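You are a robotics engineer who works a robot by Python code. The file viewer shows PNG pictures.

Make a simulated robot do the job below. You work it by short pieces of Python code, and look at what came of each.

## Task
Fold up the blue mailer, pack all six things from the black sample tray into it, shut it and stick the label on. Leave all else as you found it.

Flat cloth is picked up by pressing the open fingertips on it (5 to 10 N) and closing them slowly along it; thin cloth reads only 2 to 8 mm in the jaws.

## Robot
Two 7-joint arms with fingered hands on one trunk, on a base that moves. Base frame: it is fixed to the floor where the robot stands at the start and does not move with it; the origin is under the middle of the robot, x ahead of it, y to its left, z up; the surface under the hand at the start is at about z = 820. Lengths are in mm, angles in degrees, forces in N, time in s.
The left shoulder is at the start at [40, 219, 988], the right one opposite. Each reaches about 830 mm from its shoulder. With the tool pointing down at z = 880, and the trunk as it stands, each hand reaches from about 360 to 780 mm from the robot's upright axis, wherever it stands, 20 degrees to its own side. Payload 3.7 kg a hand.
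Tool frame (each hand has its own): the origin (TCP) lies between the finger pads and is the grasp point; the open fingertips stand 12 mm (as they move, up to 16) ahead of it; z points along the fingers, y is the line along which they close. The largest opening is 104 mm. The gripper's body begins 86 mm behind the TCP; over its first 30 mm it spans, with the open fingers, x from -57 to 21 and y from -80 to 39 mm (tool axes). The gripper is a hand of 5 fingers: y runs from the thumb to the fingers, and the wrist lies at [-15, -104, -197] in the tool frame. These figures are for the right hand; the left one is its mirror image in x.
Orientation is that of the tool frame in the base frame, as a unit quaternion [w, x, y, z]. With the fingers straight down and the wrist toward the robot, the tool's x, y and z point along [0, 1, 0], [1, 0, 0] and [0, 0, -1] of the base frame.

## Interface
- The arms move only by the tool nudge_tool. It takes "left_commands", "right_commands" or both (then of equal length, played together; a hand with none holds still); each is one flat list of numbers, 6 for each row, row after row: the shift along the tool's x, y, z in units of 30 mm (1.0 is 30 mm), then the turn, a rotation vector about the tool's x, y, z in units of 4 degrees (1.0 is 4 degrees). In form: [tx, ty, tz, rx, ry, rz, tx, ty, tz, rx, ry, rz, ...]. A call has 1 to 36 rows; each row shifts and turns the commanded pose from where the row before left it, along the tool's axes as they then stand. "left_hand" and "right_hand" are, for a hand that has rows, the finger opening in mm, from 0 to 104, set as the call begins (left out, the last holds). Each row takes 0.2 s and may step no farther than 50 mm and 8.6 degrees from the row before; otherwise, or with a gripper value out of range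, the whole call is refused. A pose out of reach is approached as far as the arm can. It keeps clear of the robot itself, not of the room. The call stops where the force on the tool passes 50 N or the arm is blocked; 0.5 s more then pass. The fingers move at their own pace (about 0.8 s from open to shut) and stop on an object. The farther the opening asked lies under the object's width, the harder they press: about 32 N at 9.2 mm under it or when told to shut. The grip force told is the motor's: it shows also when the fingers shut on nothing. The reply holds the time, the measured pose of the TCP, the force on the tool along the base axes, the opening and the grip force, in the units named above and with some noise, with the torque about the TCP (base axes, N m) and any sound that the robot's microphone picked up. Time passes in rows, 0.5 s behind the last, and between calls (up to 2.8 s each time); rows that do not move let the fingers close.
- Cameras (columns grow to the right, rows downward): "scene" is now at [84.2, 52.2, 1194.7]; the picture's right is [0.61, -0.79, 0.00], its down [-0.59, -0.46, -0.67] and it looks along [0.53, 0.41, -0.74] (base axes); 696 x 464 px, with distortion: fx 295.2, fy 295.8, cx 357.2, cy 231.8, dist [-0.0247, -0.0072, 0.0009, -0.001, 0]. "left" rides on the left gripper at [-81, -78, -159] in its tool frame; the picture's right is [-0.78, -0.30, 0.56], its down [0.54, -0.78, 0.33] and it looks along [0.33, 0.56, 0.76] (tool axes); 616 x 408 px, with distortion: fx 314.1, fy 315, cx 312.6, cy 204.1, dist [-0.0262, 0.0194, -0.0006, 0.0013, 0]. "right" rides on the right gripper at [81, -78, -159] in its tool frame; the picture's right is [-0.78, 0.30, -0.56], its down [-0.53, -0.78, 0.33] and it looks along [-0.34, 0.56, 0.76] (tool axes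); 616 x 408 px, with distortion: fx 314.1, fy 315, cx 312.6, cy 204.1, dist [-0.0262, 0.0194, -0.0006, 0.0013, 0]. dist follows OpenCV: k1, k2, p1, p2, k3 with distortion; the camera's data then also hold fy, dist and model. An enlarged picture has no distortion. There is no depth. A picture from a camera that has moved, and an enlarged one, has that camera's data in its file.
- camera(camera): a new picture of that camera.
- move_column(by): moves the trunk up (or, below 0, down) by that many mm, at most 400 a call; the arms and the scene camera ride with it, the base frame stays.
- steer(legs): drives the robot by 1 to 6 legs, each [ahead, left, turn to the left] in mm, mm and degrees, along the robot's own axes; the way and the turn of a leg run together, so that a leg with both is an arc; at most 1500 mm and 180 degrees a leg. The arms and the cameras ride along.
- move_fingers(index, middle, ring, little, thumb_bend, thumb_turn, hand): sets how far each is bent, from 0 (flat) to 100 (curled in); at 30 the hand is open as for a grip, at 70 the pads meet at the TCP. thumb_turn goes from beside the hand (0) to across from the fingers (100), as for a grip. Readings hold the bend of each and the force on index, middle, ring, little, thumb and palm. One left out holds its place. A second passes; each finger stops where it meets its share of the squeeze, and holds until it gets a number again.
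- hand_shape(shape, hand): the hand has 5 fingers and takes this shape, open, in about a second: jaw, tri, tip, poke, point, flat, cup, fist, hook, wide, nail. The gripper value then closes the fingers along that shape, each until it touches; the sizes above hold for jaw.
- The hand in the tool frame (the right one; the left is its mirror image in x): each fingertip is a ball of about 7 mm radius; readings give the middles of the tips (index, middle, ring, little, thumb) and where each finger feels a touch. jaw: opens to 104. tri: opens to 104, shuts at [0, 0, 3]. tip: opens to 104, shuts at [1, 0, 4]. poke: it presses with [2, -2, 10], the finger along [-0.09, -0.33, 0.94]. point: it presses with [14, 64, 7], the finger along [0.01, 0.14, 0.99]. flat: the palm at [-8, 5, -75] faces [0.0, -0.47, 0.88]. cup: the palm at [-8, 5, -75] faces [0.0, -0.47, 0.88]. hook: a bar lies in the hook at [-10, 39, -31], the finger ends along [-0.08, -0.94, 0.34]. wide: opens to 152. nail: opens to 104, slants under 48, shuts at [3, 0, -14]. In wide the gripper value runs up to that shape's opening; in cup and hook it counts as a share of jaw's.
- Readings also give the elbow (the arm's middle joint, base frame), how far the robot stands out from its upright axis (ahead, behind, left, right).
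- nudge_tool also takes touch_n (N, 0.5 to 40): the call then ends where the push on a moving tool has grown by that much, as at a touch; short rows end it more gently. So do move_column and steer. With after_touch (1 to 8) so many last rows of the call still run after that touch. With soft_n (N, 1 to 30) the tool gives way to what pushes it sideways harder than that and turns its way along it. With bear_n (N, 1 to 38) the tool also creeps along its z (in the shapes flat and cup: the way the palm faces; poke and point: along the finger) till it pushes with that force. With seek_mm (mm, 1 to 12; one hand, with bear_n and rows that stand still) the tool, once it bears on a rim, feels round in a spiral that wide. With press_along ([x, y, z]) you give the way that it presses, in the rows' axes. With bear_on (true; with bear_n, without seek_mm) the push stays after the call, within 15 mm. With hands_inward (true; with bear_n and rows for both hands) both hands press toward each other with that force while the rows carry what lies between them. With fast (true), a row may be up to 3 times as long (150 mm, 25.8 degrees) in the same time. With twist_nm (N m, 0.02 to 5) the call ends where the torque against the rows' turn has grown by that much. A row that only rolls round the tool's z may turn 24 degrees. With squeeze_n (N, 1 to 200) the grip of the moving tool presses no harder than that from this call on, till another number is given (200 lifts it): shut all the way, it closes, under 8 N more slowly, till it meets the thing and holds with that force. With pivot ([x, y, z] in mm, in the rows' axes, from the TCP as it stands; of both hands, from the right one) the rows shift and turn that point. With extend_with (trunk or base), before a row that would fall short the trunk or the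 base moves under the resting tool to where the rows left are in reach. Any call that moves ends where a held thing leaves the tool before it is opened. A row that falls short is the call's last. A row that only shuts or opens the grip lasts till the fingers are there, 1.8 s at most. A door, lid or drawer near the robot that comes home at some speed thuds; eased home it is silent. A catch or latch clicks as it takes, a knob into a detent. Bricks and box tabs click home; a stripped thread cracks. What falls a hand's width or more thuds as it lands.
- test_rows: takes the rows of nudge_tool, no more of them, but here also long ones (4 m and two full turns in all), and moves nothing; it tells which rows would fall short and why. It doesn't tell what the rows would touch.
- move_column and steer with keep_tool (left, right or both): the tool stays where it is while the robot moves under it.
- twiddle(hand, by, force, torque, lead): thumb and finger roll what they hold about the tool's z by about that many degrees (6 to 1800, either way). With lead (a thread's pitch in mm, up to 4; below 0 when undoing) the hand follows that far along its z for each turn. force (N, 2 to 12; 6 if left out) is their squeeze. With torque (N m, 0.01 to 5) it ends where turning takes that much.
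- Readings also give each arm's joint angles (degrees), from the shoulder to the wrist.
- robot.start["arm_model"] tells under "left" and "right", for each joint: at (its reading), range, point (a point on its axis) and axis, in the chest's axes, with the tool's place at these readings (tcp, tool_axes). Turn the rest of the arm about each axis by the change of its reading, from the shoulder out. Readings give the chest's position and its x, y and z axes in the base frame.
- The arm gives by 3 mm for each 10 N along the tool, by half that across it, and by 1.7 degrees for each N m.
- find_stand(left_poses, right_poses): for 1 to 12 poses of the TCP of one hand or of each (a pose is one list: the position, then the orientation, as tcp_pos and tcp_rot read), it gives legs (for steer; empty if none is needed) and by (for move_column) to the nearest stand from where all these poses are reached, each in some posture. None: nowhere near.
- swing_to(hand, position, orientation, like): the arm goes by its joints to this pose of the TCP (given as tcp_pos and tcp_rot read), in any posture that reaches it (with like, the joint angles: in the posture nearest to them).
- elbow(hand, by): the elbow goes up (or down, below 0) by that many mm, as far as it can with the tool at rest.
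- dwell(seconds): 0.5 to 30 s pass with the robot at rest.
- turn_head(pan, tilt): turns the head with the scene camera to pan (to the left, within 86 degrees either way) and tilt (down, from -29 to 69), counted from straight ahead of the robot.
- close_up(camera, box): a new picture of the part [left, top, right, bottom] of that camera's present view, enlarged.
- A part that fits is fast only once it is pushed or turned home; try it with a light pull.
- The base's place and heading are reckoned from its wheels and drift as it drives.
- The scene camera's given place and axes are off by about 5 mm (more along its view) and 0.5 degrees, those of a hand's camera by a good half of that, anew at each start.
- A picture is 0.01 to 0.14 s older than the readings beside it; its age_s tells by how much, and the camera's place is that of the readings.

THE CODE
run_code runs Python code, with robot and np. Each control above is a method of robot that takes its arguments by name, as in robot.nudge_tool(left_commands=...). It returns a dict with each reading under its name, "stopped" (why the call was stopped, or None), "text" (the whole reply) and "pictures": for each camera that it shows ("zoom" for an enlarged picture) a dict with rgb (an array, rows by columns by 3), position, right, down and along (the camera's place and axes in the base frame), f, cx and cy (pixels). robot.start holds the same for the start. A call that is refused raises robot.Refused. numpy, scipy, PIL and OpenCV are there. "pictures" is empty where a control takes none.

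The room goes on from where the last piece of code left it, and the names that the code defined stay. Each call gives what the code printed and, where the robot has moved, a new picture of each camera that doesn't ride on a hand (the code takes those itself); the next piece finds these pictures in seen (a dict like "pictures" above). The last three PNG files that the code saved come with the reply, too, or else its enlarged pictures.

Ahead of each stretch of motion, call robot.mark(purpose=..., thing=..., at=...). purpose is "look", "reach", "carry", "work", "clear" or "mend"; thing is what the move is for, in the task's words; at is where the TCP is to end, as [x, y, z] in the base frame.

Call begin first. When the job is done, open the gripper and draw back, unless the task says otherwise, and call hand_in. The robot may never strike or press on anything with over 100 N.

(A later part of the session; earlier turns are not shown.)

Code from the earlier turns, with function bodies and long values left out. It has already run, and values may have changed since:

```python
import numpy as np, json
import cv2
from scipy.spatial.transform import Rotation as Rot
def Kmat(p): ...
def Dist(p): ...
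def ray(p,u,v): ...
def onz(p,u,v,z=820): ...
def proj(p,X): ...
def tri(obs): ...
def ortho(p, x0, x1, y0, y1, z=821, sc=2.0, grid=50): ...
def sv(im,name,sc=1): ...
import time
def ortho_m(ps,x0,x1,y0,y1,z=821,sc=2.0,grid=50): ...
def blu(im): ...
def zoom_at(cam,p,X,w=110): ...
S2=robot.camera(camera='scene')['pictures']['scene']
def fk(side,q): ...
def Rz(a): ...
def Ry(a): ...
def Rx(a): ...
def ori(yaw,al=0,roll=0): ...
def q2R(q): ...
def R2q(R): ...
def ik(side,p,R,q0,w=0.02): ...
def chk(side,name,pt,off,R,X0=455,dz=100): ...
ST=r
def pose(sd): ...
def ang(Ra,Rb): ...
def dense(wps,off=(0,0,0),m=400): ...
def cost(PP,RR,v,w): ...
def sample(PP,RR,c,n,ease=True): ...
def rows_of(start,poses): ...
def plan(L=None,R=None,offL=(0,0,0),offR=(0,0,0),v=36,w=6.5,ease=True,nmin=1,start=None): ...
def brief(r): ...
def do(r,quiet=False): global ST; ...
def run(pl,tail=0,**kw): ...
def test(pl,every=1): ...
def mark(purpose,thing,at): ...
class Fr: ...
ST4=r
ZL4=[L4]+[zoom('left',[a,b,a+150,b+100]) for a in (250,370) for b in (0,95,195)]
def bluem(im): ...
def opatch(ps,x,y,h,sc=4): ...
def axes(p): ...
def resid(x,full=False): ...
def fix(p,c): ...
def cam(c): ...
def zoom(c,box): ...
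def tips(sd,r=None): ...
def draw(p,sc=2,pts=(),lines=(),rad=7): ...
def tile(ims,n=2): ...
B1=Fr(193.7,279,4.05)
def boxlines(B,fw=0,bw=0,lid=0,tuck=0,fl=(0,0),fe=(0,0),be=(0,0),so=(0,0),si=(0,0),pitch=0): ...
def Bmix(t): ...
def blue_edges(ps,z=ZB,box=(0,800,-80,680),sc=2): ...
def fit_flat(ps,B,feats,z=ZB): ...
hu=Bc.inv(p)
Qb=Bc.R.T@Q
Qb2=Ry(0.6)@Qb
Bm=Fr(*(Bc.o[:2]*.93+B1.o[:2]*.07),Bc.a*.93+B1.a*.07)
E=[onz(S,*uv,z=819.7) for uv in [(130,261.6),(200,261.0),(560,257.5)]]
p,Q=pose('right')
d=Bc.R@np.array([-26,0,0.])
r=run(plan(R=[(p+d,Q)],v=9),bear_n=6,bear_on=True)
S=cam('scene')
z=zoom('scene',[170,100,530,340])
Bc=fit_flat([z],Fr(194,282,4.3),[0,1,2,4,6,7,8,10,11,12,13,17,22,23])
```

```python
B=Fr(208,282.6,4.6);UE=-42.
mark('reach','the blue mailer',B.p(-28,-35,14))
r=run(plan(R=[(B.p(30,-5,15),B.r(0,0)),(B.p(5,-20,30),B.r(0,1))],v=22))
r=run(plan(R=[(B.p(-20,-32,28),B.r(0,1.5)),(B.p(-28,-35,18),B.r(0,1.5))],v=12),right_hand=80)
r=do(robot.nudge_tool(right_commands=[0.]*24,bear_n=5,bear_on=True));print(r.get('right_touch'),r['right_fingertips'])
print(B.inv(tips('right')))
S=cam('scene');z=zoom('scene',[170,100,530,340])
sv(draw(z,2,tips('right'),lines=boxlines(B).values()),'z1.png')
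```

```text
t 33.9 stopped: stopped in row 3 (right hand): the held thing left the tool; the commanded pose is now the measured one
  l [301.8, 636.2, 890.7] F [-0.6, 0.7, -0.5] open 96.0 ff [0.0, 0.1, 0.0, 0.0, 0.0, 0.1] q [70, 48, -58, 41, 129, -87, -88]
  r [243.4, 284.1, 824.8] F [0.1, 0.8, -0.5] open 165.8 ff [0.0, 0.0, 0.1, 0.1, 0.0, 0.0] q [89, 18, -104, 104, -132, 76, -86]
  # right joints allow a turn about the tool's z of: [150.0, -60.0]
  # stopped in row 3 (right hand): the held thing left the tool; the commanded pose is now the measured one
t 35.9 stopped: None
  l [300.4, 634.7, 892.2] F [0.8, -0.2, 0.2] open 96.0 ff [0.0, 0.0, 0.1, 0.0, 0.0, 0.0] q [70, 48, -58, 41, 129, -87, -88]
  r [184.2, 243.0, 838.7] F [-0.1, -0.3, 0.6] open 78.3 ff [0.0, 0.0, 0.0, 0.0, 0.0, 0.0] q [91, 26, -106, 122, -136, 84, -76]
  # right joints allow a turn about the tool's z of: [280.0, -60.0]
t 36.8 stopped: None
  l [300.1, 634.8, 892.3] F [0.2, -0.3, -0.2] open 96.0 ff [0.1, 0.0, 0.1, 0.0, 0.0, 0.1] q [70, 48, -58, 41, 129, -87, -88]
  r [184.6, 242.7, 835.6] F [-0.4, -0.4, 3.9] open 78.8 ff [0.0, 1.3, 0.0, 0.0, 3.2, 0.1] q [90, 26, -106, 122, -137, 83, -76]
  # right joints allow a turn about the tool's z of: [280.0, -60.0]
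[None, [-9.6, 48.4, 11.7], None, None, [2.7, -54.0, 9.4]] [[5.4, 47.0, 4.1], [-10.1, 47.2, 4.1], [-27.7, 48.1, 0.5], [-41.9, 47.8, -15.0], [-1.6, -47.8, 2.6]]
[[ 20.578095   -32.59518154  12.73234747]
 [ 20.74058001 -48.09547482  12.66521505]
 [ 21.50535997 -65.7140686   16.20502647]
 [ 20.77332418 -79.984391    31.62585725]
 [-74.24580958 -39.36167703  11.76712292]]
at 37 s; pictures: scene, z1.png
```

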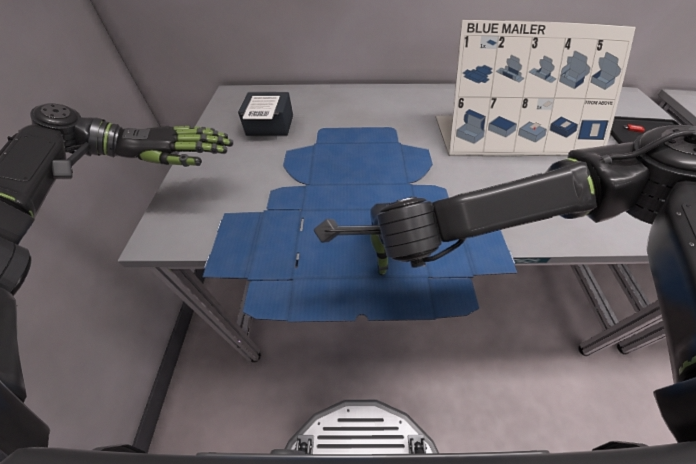

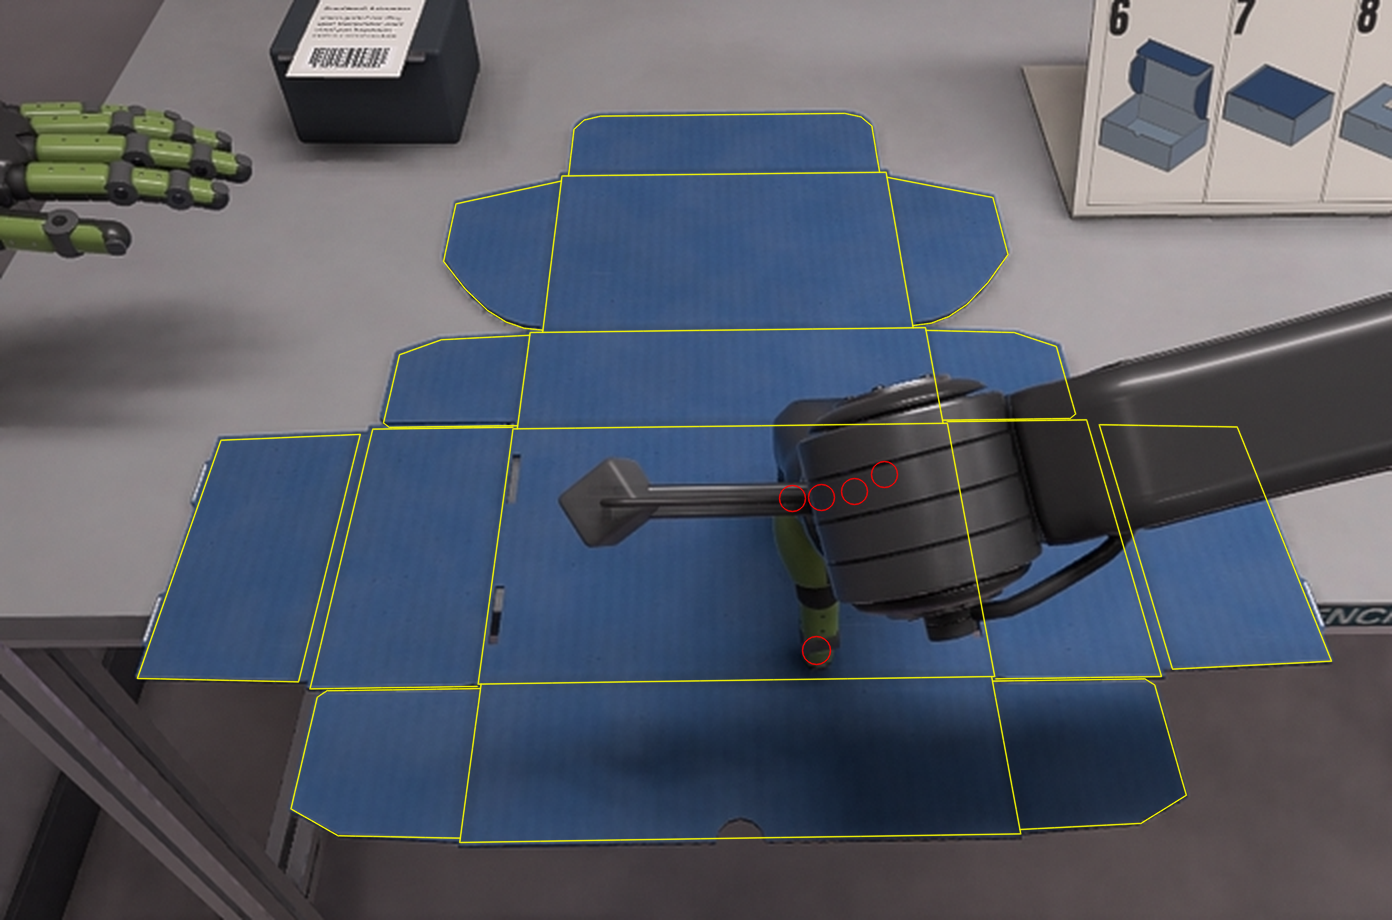

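```python
def rot_about(P,Q,c,axis,a):
    M=Rot.from_rotvec(np.array(axis,float)*np.radians(a)).as_matrix();return c+M@(P-c),M@Q
def arc(sd,c,axis,a,n,shift=(0,0,0)):
    p,Q=pose(sd);wt=np.ones(n);wt[0]=wt[-1]=.5;s_=np.cumsum(wt)/wt.sum()
    return {sd:((p,Q),[rot_about(p+np.array(shift)*min(1,3*t),Q,c,axis,a*t) for t in s_])}
pl=arc('right',B.p(UE,0,0),B.R@[0,-1,0],24,12,shift=B.R@[2.5,0,0])
t=test(pl)
if 'every row' in t['text']:
    mark('work','the blue mailer',pl['right'][1][-1][0])
    r=run(pl,bear_n=9,bear_on=True);print(r.get('right_touch'))
S=cam('scene');z=zoom('scene',[170,80,530,340]);Lc=cam('left')
def boxl(B,pitch=0,**k):
    L=boxlines(B,**k);c=B.p(UE,0,0);M=Rot.from_rotvec(B.R@[0,-1,0]*np.radians(pitch)).as_matrix()
    return [c+(v-c)@M.T for v in L.values()]
sv(draw(z,2,lines=boxl(B,24)),'z1.png');sv(draw(Lc,2,lines=boxl(B,24)),'l.png')
```

```text
12 rows: every row is in reach
right fingertips at the last pose, as now bent (base frame): [[222.0, 252.0, 854.0], [223.0, 235.0, 854.0], [224.0, 218.0, 858.0], [219.0, 203.0, 872.0], [137.0, 238.0, 814.0]]
t 39.7 stopped: None
  l [299.9, 634.3, 892.5] F [0.5, 0.4, 0.1] open 96.0 ff [0.1, 0.1, 0.1, 0.1, 0.0, 0.1] q [70, 48, -58, 41, 129, -87, -88]
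  r [177.3, 242.9, 840.0] F [-3.7, 0.1, 10.8] open 80.0 ff [0.0, 2.5, 0.1, 0.0, 7.9, 0.0] q [92, 18, -122, 131, -164, 99, -55]
  # right joints allow a turn about the tool's z of: [310.0, -10.0]
[None, [-11.9, 46.1, 10.9], None, None, [1.6, -52.9, 10.3]]
at 40 s; pictures: scene, z1.png, l.png
```

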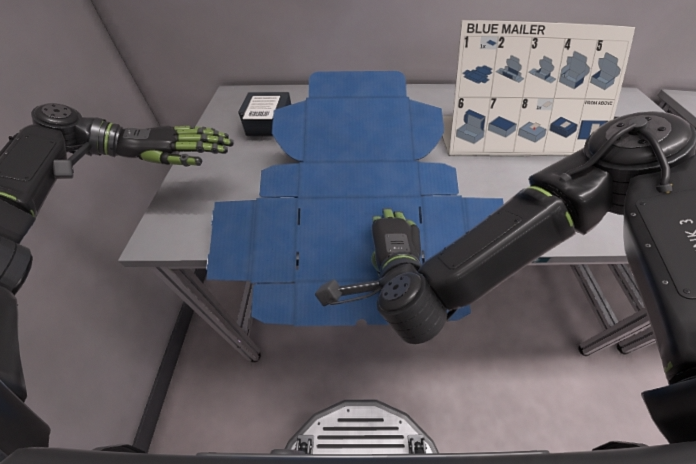

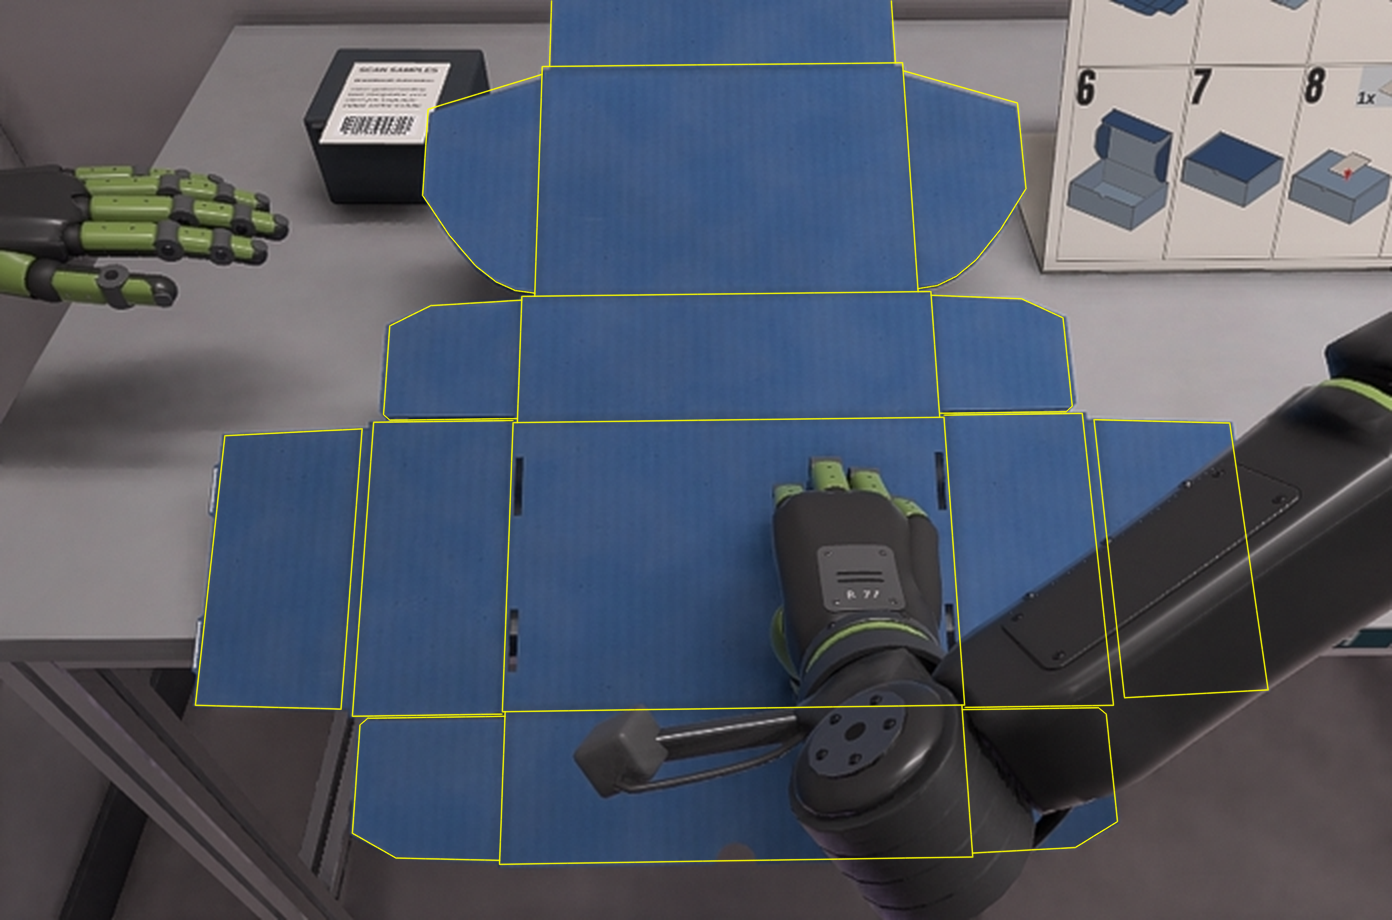

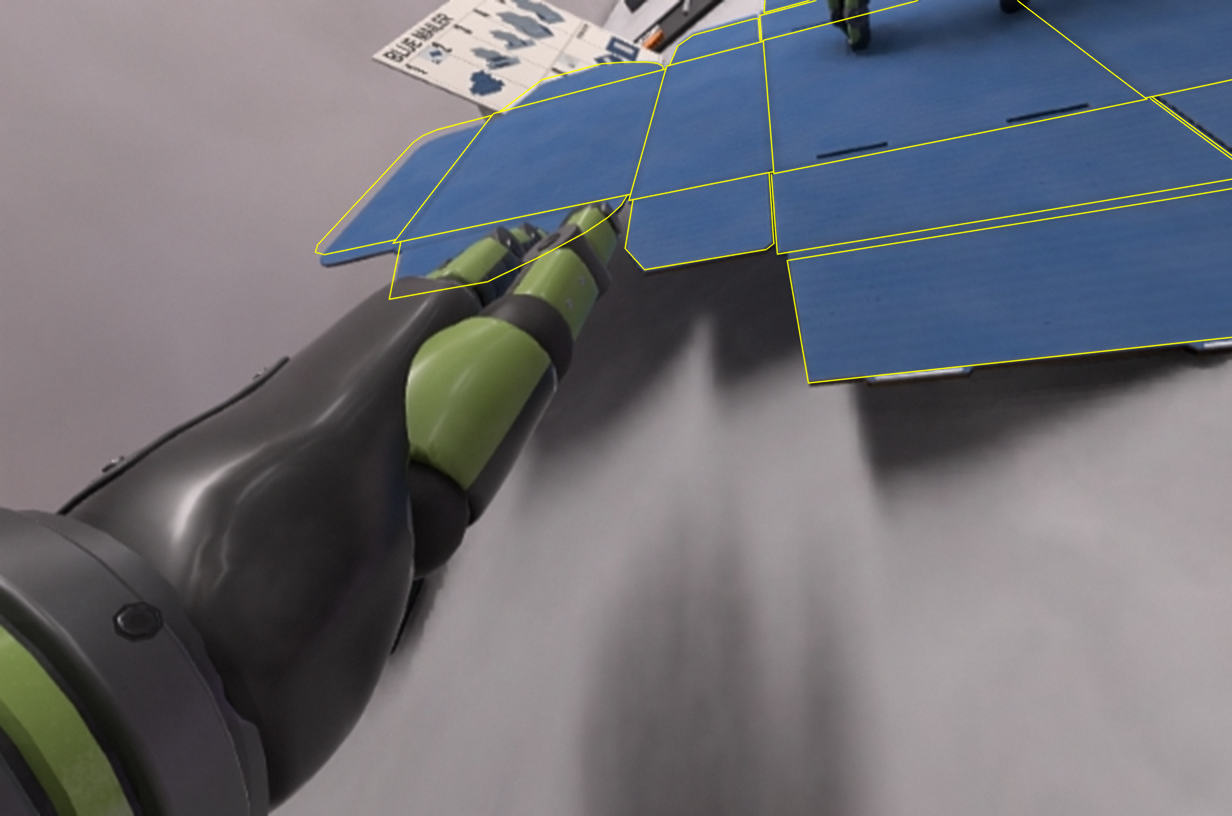

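```python
def hand_spheres(sd,tipsT,flatthumb=False):
    """rough model in the tool frame: list of (name,point,radius)"""
    m=np.array([1,1,1.]) if sd=='right' else np.array([-1,1,1.])
    T=np.array(tipsT,float)*m;out=[]
    def cap(n,a,b,ra,rb,k=6):
        for t in np.linspace(0,1,k): out.append((n,(np.array(a,float)*(1-t)+np.array(b,float)*t)*m,ra*(1-t)+rb*t))
    MCP=np.array([[8,19,-66],[-10,22,-65],[-28,20,-67],[-45,12,-72.]]);LEN=[88,95,89,74]
    for i,n in enumerate(['index','middle','ring','little']):
        a,b=MCP[i],T[i];d=np.linalg.norm(b-a);u=(b-a)/d;nn=np.array([0,u[2],-u[1]]);nn/=np.linalg.norm(nn)
        h=np.sqrt(max(0,(LEN[i]**2-d*d)))*0.42
        j1=a+u*d*.45+nn*h;j2=a+u*d*.78+nn*h*.62
        cap(n,a,j1,10,9.5);cap(n,j1,j2,9.5,8.5,4);cap(n,j2,b,8.5,7.5,4)
        cap('palm',MCP[i]+[0,-4,-6],[-15+(MCP[i][0]+15)*.55,-36,-108],14,21)
    cap('ring0',[-15,-52,-127],[-15,-71,-153],32,34,3);cap('wrist',[-15,-104,-197],[-15,-104,-197],52,52,1)
    cap('cam',[90,-86,-172],[90,-86,-172],26,26,1);cap('camarm',[5,-75,-160],[85,-86,-175],9,9)
    if flatthumb: base=np.array([22,-24,-95.]);mid=np.array([37,12,-72.])
    else: base=np.array([4,-42,-88.]);mid=base+(T[4]-base)*.45+[0,-8,0]
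    cap('thumb',base,mid,17,12);cap('thumb',mid,T[4],10.5,8.5)
    return out
def hs_world(H,p,Q): return np.array([p+Q@h[1] for h in H]),np.array([h[2] for h in H])
def drawH(p,sc,items):
    im=draw(p,sc);o=np.array(p['position']);al=np.array(p['along'])
    for C,Rr in items:
        for X,rad in zip(C,Rr):
            z_=(X-o)@al
            if z_<30: continue
            u,v=(proj(p,X)[0]+.5)*sc-.5
            if abs(u)<5000 and abs(v)<5000: cv2.circle(im,(int(u),int(v)),int(rad*p['f']/z_*sc),(255,80,80),1,cv2.LINE_AA)
    return im
HL=hand_spheres('left',ST['left_fingertips'],True);HR=hand_spheres('right',ST['right_fingertips'])
it=[hs_world(HL,*pose('left')),hs_world(HR,*pose('right'))]
z1=zoom('scene',[20,70,245,220]);z2=zoom('scene',[290,190,500,350])
L4f=fix(ZL4[0],'left');it4=[hs_world(hand_spheres('right',ST4['right_fingertips']),np.array(ST4['right_tcp_pos']),q2R(ST4['right_tcp_rot']))]
z3=fix(ZL4[1],'left');S2f=fix(S2,'scene')
st0=robot.start;it0=[hs_world(hand_spheres('left',st0['left_fingertips']),np.array(st0['left_tcp_pos']),q2R(st0['left_tcp_rot']))]
sv(tile([drawH(z1,1,it),drawH(z2,1,it),drawH(z3,1,it4),drawH(S2f,2,it0)[:464,600:1296]]),'z1.png')
```

```text
at 40 s; pictures: z1.png
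```

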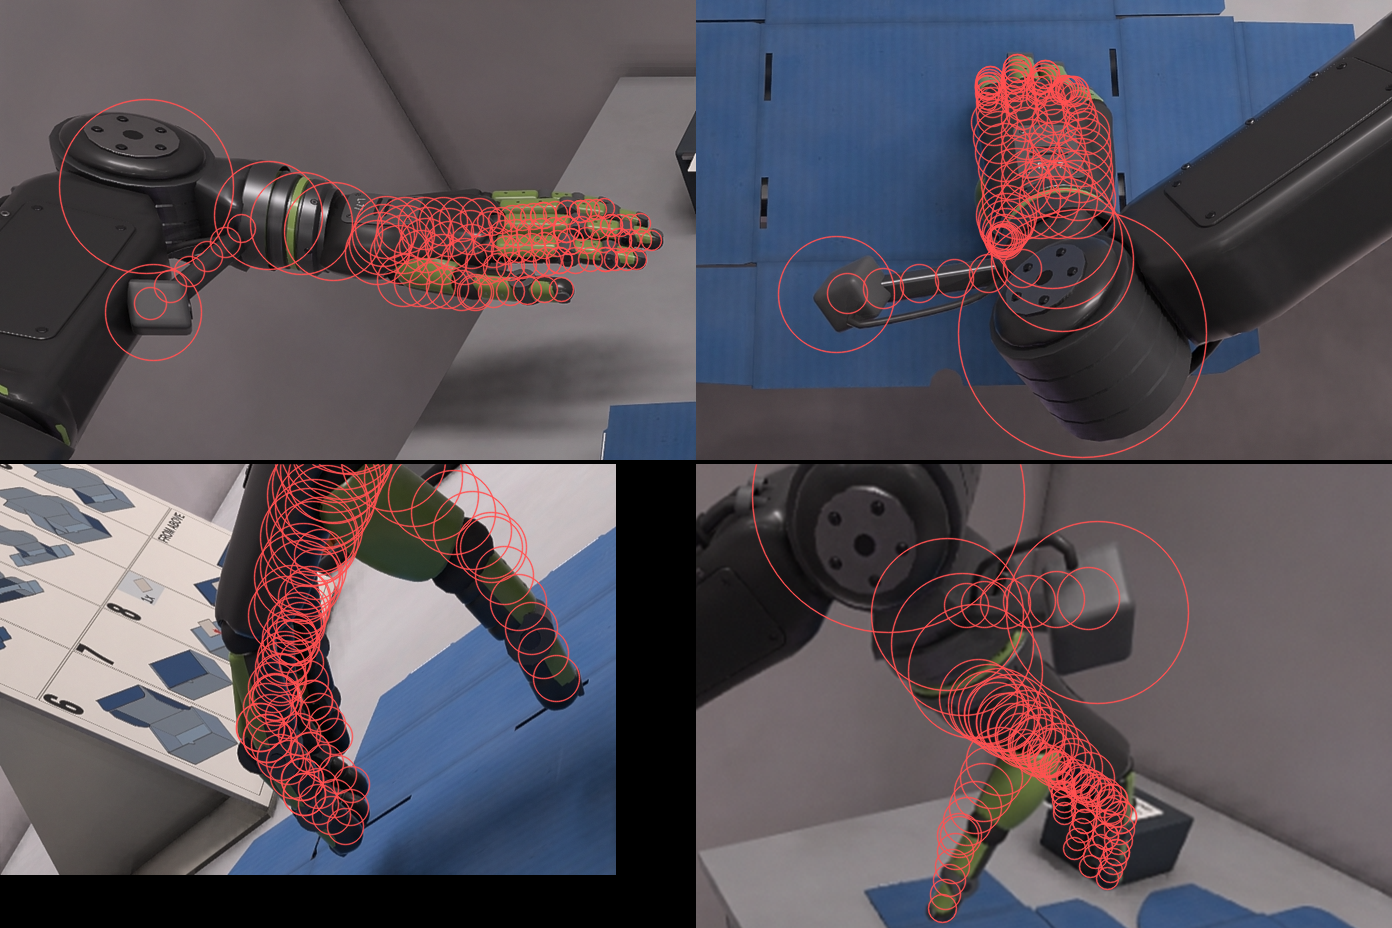

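```python
def hand_spheres(sd,tipsT,flatthumb=False):
    m=np.array([1,1,1.]) if sd=='right' else np.array([-1,1,1.])
    T=np.array(tipsT,float)*m;out=[]
    def cap(n,a,b,ra,rb,k=6):
        for t in np.linspace(0,1,k): out.append((n,(np.array(a,float)*(1-t)+np.array(b,float)*t)*m,ra*(1-t)+rb*t))
    MCP=np.array([[8,32,-63],[-10,34,-62],[-28,32,-64],[-45,25,-69.]]);LEN=[75.5,83,78,62]
    for i,n in enumerate(['index','middle','ring','little']):
        a,b=MCP[i],T[i];d=np.linalg.norm(b-a);u=(b-a)/d;nn=np.array([0,u[2],-u[1]]);nn/=np.linalg.norm(nn)
        h=np.sqrt(max(0,(LEN[i]**2-d*d)))*0.42
        j1=a+u*d*.48+nn*h;j2=a+u*d*.78+nn*h*.62
        cap(n,a,j1,10,9.5);cap(n,j1,j2,9.5,8.5,4);cap(n,j2,b,8.5,7.3,4)
        cap('palm',MCP[i]+[0,-6,-6],[-15+(MCP[i][0]+15)*.55,-32,-110],14,22)
    cap('ring0',[-15,-52,-127],[-15,-71,-153],30,33,3);cap('wrist',[-15,-104,-197],[-15,-104,-197],52,52,1)
    cap('cam',[85,-83,-166],[85,-83,-166],21,21,1);cap('camarm',[5,-75,-160],[80,-84,-168],8,8)
    if flatthumb: base=np.array([20,-18,-95.]);mid=np.array([36,14,-71.])
    else: base=np.array([6,-22,-88.]);mid=base+(T[4]-base)*.42+[0,-6,0]
    cap('thumb',base,mid,16,12);cap('thumb',mid,T[4],10,8)
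    return out
def pdist(C,poly):
    P=np.array(poly,float)
    if np.allclose(P[0],P[-1]): P=P[:-1]
    c=P.mean(0);n=np.linalg.svd(P-c)[2][2];h=(C-c)@n;Cp=C-np.outer(h,n)
    A=P;Bq=np.roll(P,-1,0);dmin=np.full(len(C),1e9);sg=[]
    for a,b in zip(A,Bq):
        e=b-a;t=np.clip((C-a)@e/(e@e),0,1);dmin=np.minimum(dmin,np.linalg.norm(C-a-np.outer(t,e),axis=1));sg.append(np.cross(e,Cp-a)@n)
    sg=np.array(sg);ins=(sg>=0).all(0)|(sg<=0).all(0)
    return np.where(ins,np.abs(h),dmin)
def boxd(B,pitch=0,**k):
    L=boxlines(B,**k);c=B.p(UE,0,0);M=Rot.from_rotvec(B.R@[0,-1,0]*np.radians(pitch)).as_matrix()
    return {n:c+(v-c)@M.T for n,v in L.items()}
TB=Fr(166.1,282,4.5,819.7)
TABLE=[TB.p(0,470,0),TB.p(0,-1100,0),TB.p(700,-1100,0),TB.p(700,470,0)]
def clear(H,p,Q,panels,thr=12,other=None):
    C,Rr=hs_world(H,p,Q);out=[]
    for n,poly in list(panels.items())+[('table',TABLE)]:
        d=pdist(C,poly)-Rr-(0 if n=='table' else 1.2);i=int(np.argmin(d))
        if d[i]<thr: out.append(f'{n}:{H[i][0]} {d[i]:.0f}')
    if other is not None:
        H2,p2,Q2=other;C2,R2=hs_world(H2,p2,Q2);D=np.linalg.norm(C[:,None]-C2[None],axis=2)-Rr[:,None]-R2[None];i,j=np.unravel_index(np.argmin(D),D.shape)
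        if D[i,j]<thr+25: out.append(f'other {H[i][0]}-{H2[j][0]} {D[i,j]:.0f}')
    return '; '.join(out)
HL=hand_spheres('left',ST['left_fingertips'],True);HR=hand_spheres('right',ST['right_fingertips'])
TH=np.array([-39.9,57,-47.4])
print(B.inv(tips('left')))
wl=[(B.p(125,285,85),B.r(-74,24)),(B.p(125,245,56),B.r(-76,26)),(B.p(124,180,50),B.r(-80,28)),(B.p(122,100,52),B.r(-84,28))]
pl=plan(L=wl,offL=TH,v=22);test(pl)
for p,Q in pl['left'][1]: print(np.round(B.inv(p+Q@TH)),clear(HL,p,Q,boxd(B,23.5),20))
```

```text
[[128.33315449 263.98611055 132.36746626]
 [150.42187147 259.11199599 132.16353114]
 [170.5274626  272.03853239 133.10154074]
 [186.41837264 301.78694721 135.46814036]
 [ 89.07369077 300.77786413 138.40661991]]
14 rows: every row is in reach
left fingertips at the last pose, as now bent (base frame): [[358.0, 353.0, 871.0], [380.0, 346.0, 872.0], [401.0, 359.0, 872.0], [418.0, 388.0, 873.0], [321.0, 392.0, 873.0]]
[ 96. 300. 131.] 
[108. 297. 117.] 
[120. 292. 100.] 
[125. 283.  81.] 
[126. 268.  67.] 
[125. 250.  57.] 
[125. 231.  54.] 
[125. 210.  51.] be0:thumb 12
[124. 190.  50.] be0:thumb 11
[124. 170.  50.] be0:thumb 10
[123. 148.  50.] be0:thumb 5
[123. 127.  51.] bw:thumb 12; be0:thumb 2
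[122. 109.  51.] bw:thumb 10; lid:index 19; be0:thumb 0; fl0:palm 19
[122. 100.  52.] bw:thumb 8; lid:index 18; be0:thumb -0; fl0:palm 16
at 40 s; pictures: scene
```

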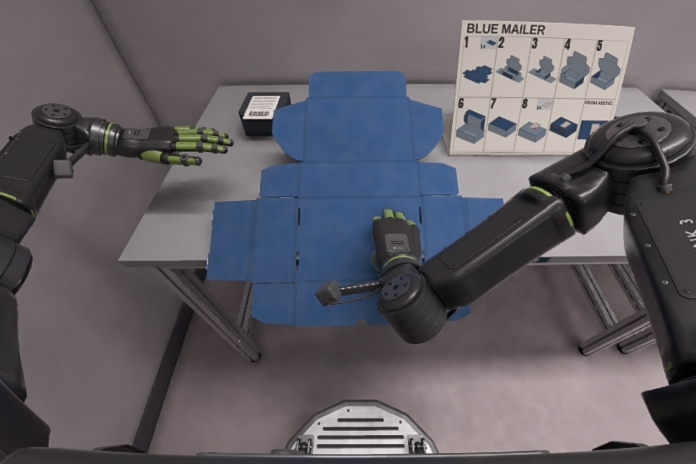

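```python
wl=[(B.p(125,285,85),B.r(-74,24)),(B.p(126,245,56),B.r(-76,26)),(B.p(127,180,50),B.r(-80,28)),(B.p(127,88,52),B.r(-85,31))]
pl=plan(L=wl,offL=TH,v=24);t=test(pl)
for p,Q in pl['left'][1][-5:]: print(np.round(B.inv(p+Q@TH)),clear(HL,p,Q,boxd(B,23.5),20))
if 'every row' in t['text']:
    mark('reach','the back wall of the blue mailer',pl['left'][1][-1][0])
    r=run(pl);print(B.inv(tips('left')),r.get('left_touch'))
S=cam('scene');z=zoom('scene',[100,80,500,340]);Lc=cam('left')
sv(draw(z,2,tips('left'),lines=boxl(B,24)),'z1.png');sv(draw(Lc,2,lines=boxl(B,24)),'l.png')
```

```text
14 rows: every row is in reach
left fingertips at the last pose, as now bent (base frame): [[363.0, 340.0, 873.0], [385.0, 333.0, 875.0], [407.0, 346.0, 874.0], [424.0, 375.0, 874.0], [327.0, 380.0, 873.0]]
[127. 159.  50.] be0:thumb 8
[127. 137.  50.] bw:thumb 17; be0:thumb 7; si0:cam 17
[127. 116.  51.] bw:thumb 13; be0:thumb 6; si0:cam 12
[127.  98.  51.] bw:thumb 12; lid:index 19; be0:thumb 6; fl0:palm 17; si0:cam 11
[127.  88.  52.] bw:thumb 11; lid:palm 17; be0:thumb 7; fl0:palm 15; si0:cam 10
t 41.6 stopped: None
  l [335.9, 617.6, 834.5] F [1.1, 0.0, -0.6] open 96.0 ff [0.0, 0.1, 0.0, 0.1, 0.0, 0.0] q [72, 32, -57, 12, 126, -90, -102]
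  r [177.1, 243.0, 839.9] F [-2.9, -0.6, 8.5] open 79.1 ff [0.0, 2.2, 0.0, 0.1, 7.0, 0.1] q [94, 16, -125, 131, -163, 98, -52]
  # left hand out of reach, approached as far as the arm can: row 5 (row 5: the arm is stretched; short by 23.0 mm and 1.0 degrees)
  # left joints allow a turn about the tool's z of: [0.0, 0.0]
[[165.36326282 246.32581582  76.3772659 ]
 [187.60075473 242.17841787  76.32209486]
 [207.26825276 255.77997126  76.95238586]
 [222.16706328 286.08633159  78.57718389]
 [124.90276934 281.94602449  81.43287677]] None
at 42 s; pictures: scene, z1.png, l.png
```

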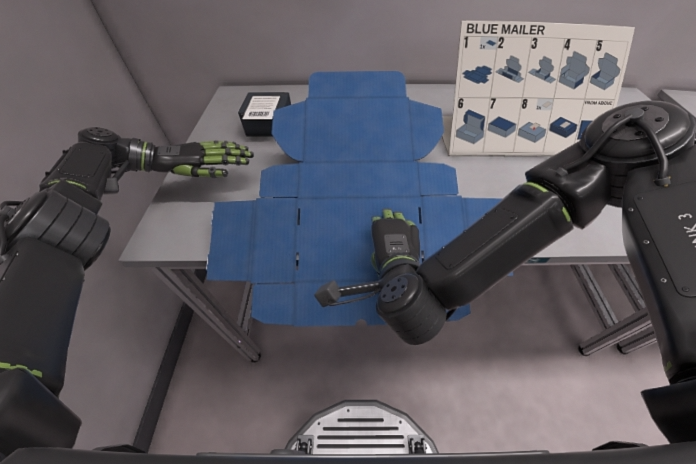

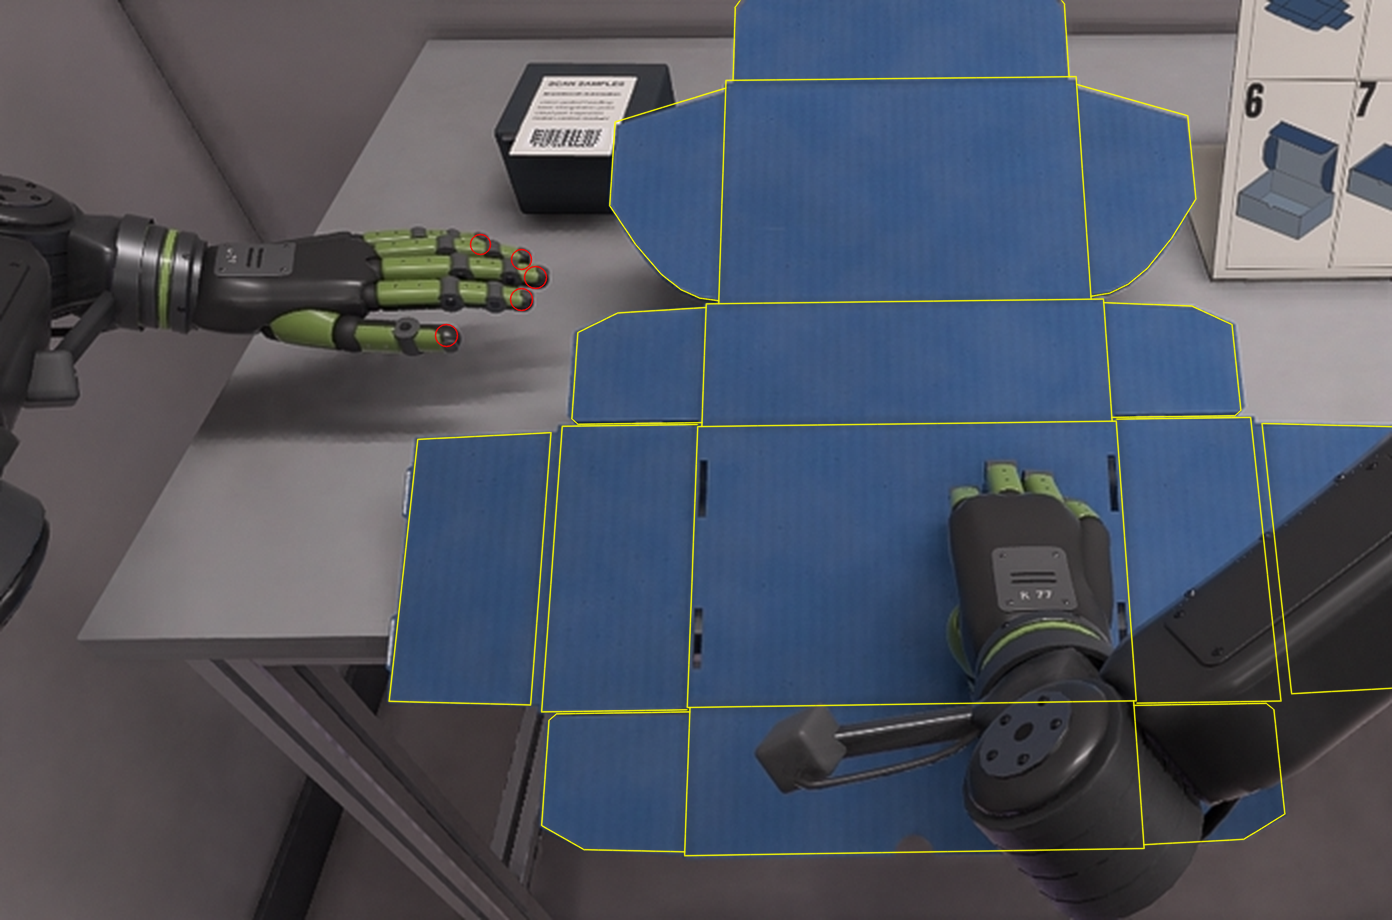

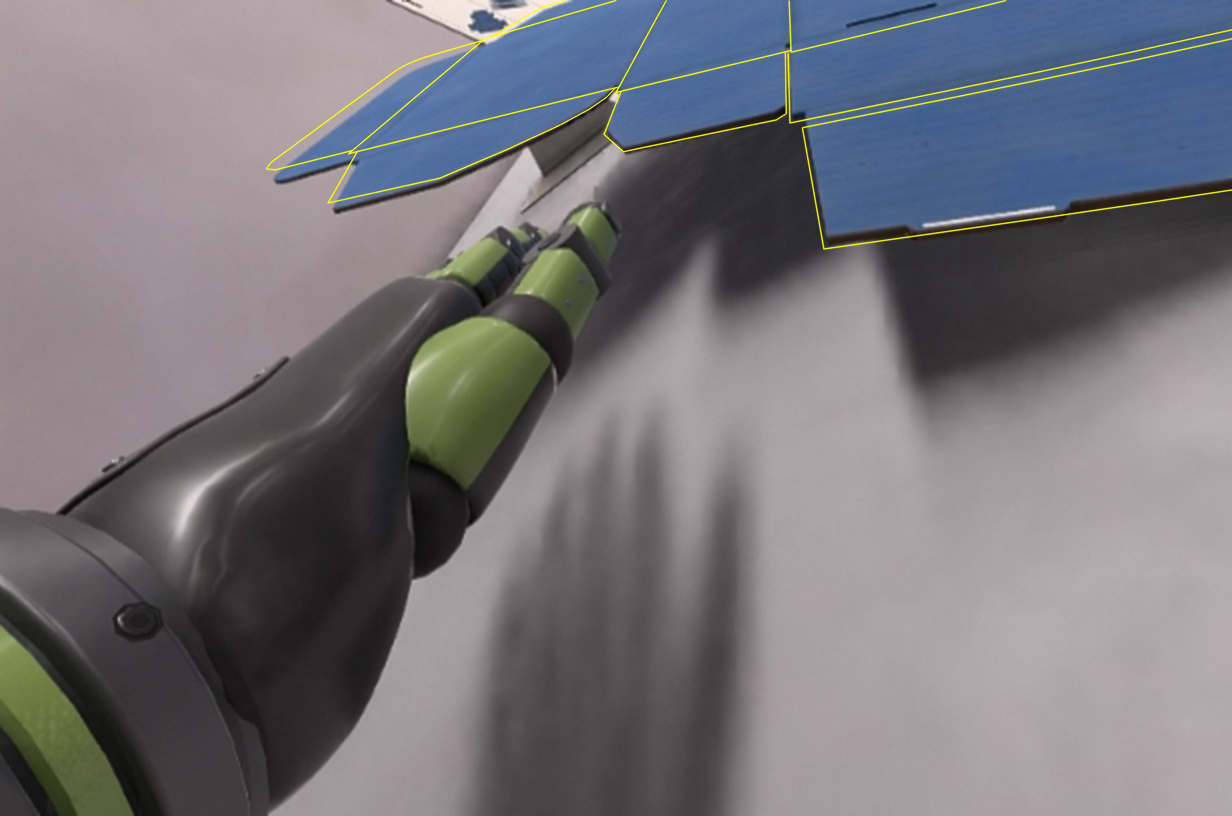

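```python
def shoulder(sd): return np.array(ST['chest position'])+np.array(ST['chest axes']).T@np.array([39.9,217.2 if sd=='left' else -221,.6])
def wristp(sd,p,Q): return p+Q@np.array([15 if sd=='left' else -15,-104.4,-197.3])
def reach(sd,p,Q): return np.linalg.norm(wristp(sd,p,Q)-shoulder(sd))
print(reach('left',*pose('left')),ST['chest position'])
wl=[(B.p(116,255,62),B.r(-70,25)),(B.p(114,210,50),B.r(-72,26)),(B.p(118,150,48),B.r(-77,26)),(B.p(122,88,50),B.r(-83,28))]
pl=plan(L=wl,offL=TH,v=22);t=test(pl)
for p,Q in pl['left'][1]: print(np.round(B.inv(p+Q@TH)),round(reach('left',p,Q)),clear(HL,p,Q,boxd(B,23.5),20))
```

```text
613.6994360861935 [-244.5, 252.7, 1105.5]
11 rows: every row is in reach
left fingertips at the last pose, as now bent (base frame): [[356.0, 338.0, 866.0], [379.0, 332.0, 867.0], [400.0, 345.0, 867.0], [416.0, 374.0, 869.0], [319.0, 376.0, 868.0]]
[122. 275.  75.] 605 
[117. 260.  64.] 589 
[115. 240.  56.] 582 
[114. 219.  51.] 578 be0:thumb 14
[114. 198.  49.] 576 be0:thumb 8
[116. 176.  48.] 577 be0:thumb 6
[118. 155.  48.] 579 be0:thumb 2
[119. 135.  48.] 583 bw:thumb 14; be0:thumb 0
[120. 114.  49.] 587 bw:thumb 11; be0:thumb -1
[121.  97.  49.] 592 bw:thumb 10; be0:palm -1; fl0:palm 18
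[122.  88.  50.] 594 bw:thumb 9; lid:palm 17; be0:palm -1; fl0:palm 15; si0:cam 19
at 42 s; pictures: scene
```

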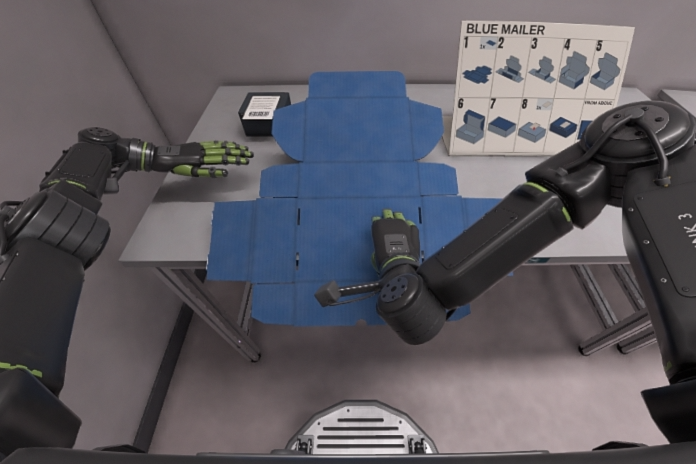

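```python
import re,ast
def _tt(sd,row):
    t=robot.test_rows(**{sd+'_commands':row})['text'];m=re.search(r'\(base frame\): (\[\[.*?\]\])',t);return np.array(ast.literal_eval(m.group(1)))
def cmdpose(sd,Lg=450.):
    a=_tt(sd,[0.]*6);x=(_tt(sd,[Lg/30,0,0,0,0,0])-a).mean(0);y=(_tt(sd,[0,-Lg/30,0,0,0,0])-a).mean(0)*-1
    x/=np.linalg.norm(x);y/=np.linalg.norm(y);U,_,Vt=np.linalg.svd(np.stack([x,y,np.cross(x,y)],1));Q=U@Vt
    return (a-np.array(ST[sd+'_fingertips'])@Q.T).mean(0),Q
t0=time.time()
for sd in('left','right'):
    p,Q=cmdpose(sd);pm,Qm=pose(sd);print(sd,np.round(p-pm,1),np.round(np.degrees(Rot.from_matrix(Q@Qm.T).as_rotvec()),2))
print(time.time()-t0)
```

```text
left [-3.5 -3.5 -0.7] [ 0.25 -0.32  0.  ]
right [ 1.1 -0.9 -4. ] [-0.15 -0.56 -0.21]
2.2842354774475098
at 42 s; pictures: scene
```

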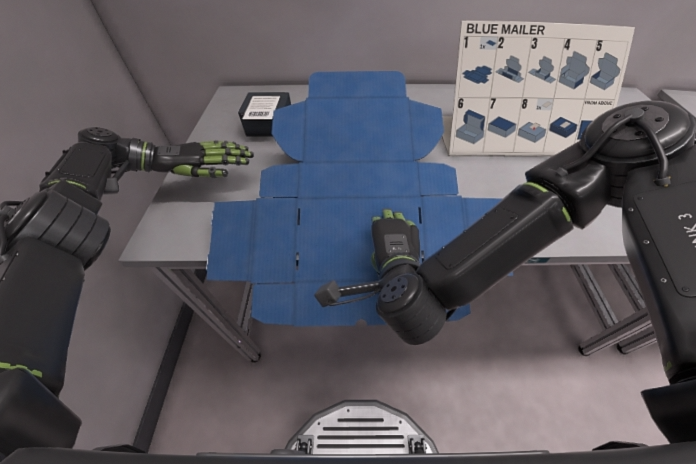

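```python
_plan=plan
def plan(L=None,R=None,meas=False,**k):
    st={}
    if not meas:
        if L is not None: st['left']=cmdpose('left')
        if R is not None: st['right']=cmdpose('right')
    return _plan(L=L,R=R,start=st,**k)
wl=[(B.p(117,255,62),B.r(-70,25)),(B.p(117,210,47),B.r(-72,26)),(B.p(121,150,45),B.r(-77,27)),(B.p(124,88,47),B.r(-83,28))]
pl=plan(L=wl,offL=TH,v=22)
for p,Q in pl['left'][1]: print(np.round(B.inv(p+Q@TH)),round(reach('left',p,Q)),clear(HL,p,Q,boxd(B,23.5),20))
mark('reach','the back wall of the blue mailer',pl['left'][1][-1][0])
r=run(pl);print(B.inv(tips('left')),r.get('left_touch'))
S=cam('scene');z=zoom('scene',[100,80,500,340]);Lc=cam('left')
sv(draw(z,2,tips('left'),lines=boxl(B,24)),'z1.png');sv(draw(Lc,2,lines=boxl(B,24)),'l.png')
```

```text
[119. 271.  74.] 601 
[117. 256.  63.] 586 
[116. 237.  54.] 583 
[117. 217.  48.] 581 be0:thumb 15
[118. 196.  46.] 580 be0:thumb 12
[119. 176.  45.] 582 be0:thumb 10
[121. 155.  45.] 584 be0:thumb 7
[122. 135.  45.] 587 bw:thumb 18; be0:thumb 5
[123. 114.  46.] 591 bw:thumb 15; be0:thumb 3; si0:cam 19
[124.  97.  46.] 595 bw:thumb 13; be0:palm 3; si0:cam 17
[124.  88.  47.] 597 bw:thumb 13; lid:palm 20; be0:palm 2; fl0:palm 18; si0:cam 16
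t 44.7 stopped: None
  l [357.4, 415.8, 797.3] F [0.7, 0.5, 0.1] open 96.0 ff [0.0, 0.0, 0.0, 0.0, 0.0, 0.0] q [64, 22, -56, 32, 124, -74, -93]
  r [176.9, 242.6, 839.8] F [-3.5, 0.0, 9.0] open 79.1 ff [0.1, 2.1, 0.0, 0.0, 7.0, 0.0] q [94, 16, -125, 131, -163, 98, -52]
  # left joints allow a turn about the tool's z of: [0.0, -50.0]
[[158.08045386  46.46513691  43.66803998]
 [179.42330485  38.9922415   44.25841766]
 [200.93026667  49.46187209  44.47619892]
 [220.26614045  77.19604244  44.64876875]
 [123.48759991  88.05319861  45.94346943]] None
at 45 s; pictures: scene, z1.png, l.png
```

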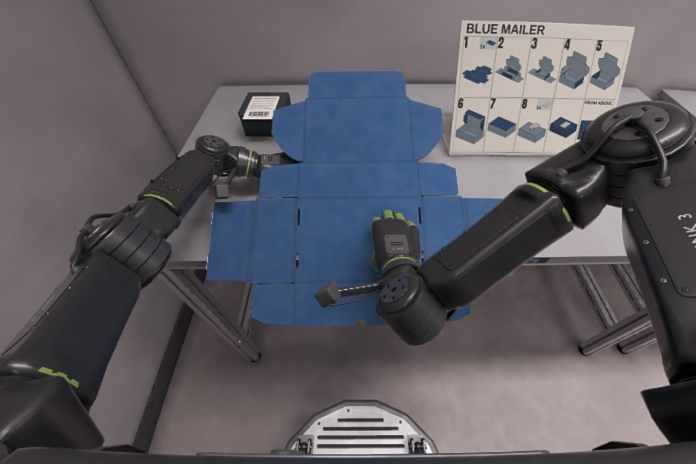

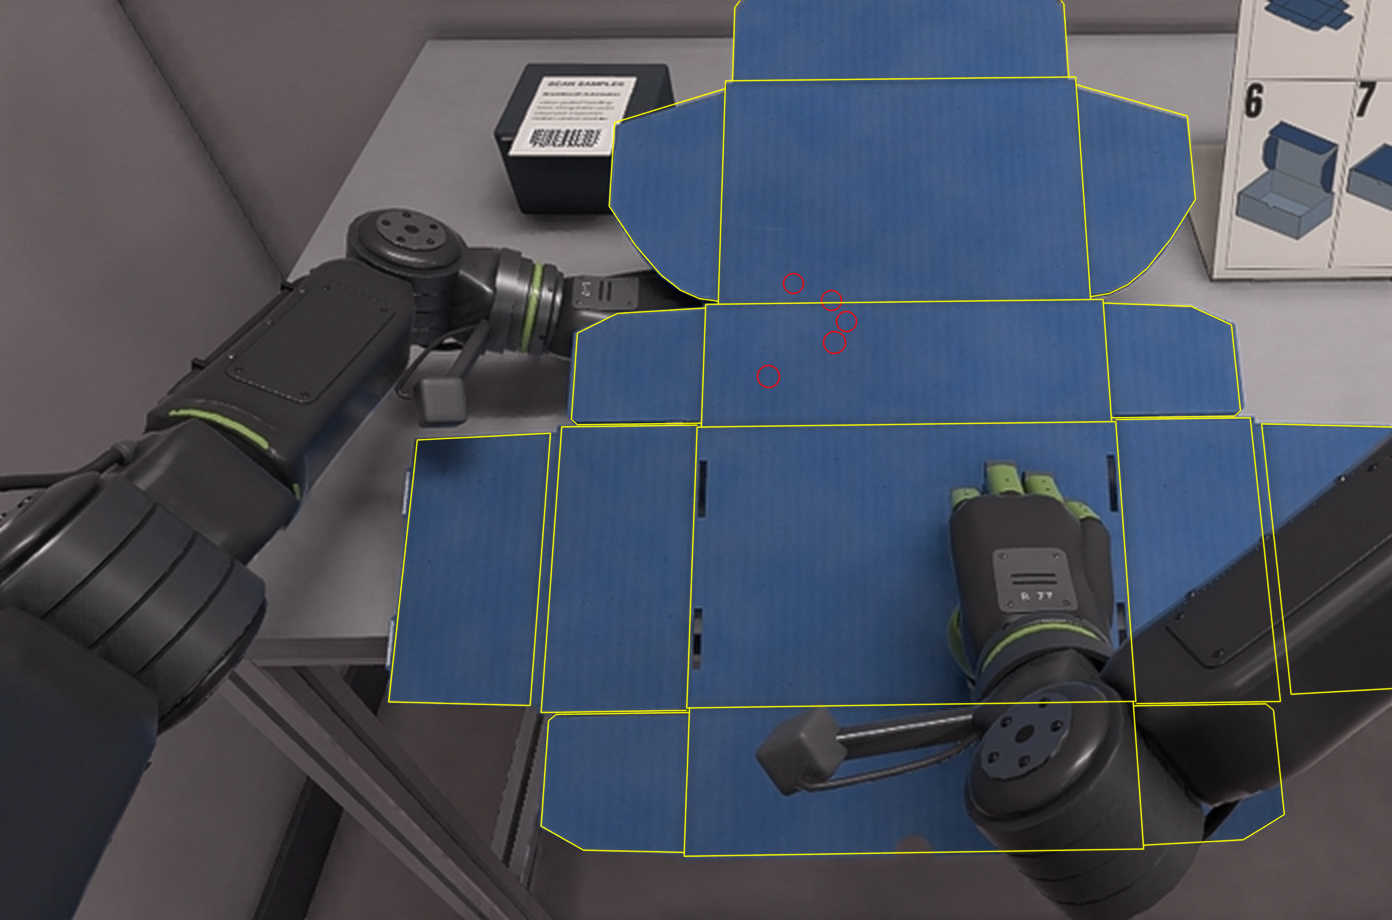

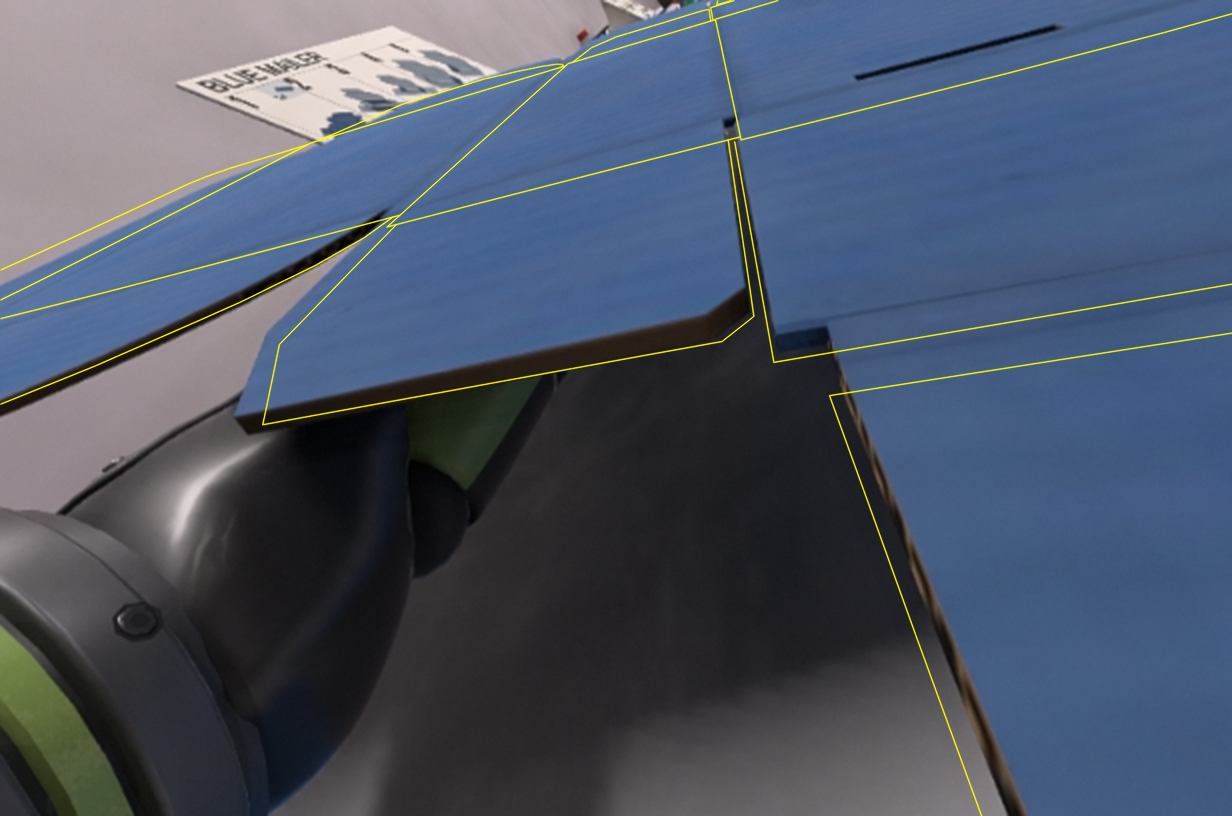

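```python
pl=arc('right',B.p(UE,0,0),B.R@[0,-1,0],-12,7)
mark('work','the back wall of the blue mailer',pl['right'][1][-1][0])
r=run(pl,tail=2,bear_n=14,bear_on=True);print(r.get('right_touch'),r.get('left_touch'),r['left_moment'])
print(B.inv(tips('right')),B.inv(tips('left'))[4])
S=cam('scene');z=zoom('scene',[130,20,530,340]);Lc=cam('left')
sv(draw(z,2,tips('left'),lines=boxl(B,12,bw=27)),'z1.png');sv(draw(Lc,2,lines=boxl(B,12,bw=27)),'l.png')
```

```text
t 47.0 stopped: None
  l [357.7, 416.2, 796.3] F [1.5, -1.7, -5.2] open 96.0 ff [0.1, 0.0, 0.0, 0.0, 0.0, 4.9] q [64, 21, -56, 31, 124, -74, -93]
  r [183.0, 241.9, 838.3] F [-6.6, -0.9, 13.8] open 79.9 ff [0.0, 14.2, 0.1, 0.1, 0.4, 0.0] q [97, 19, -120, 128, -150, 88, -59]
  # right joints allow a turn about the tool's z of: [310.0, -80.0]
[None, [-8.7, 44.9, 10.6], None, None, [1.7, -51.5, 10.8]] None [-0.06, 0.03, -0.01]
[[ 19.49272068 -32.58709447  26.55402632]
 [ 15.56368045 -49.18544755  26.12122394]
 [ 18.44077156 -66.29038703  30.07133683]
 [ 13.58747972 -82.1036534   44.49583561]
 [-74.49751212 -39.13350953   2.55026435]] [123.93813938  88.60900742  45.09218974]
at 47 s; pictures: scene, z1.png, l.png
```

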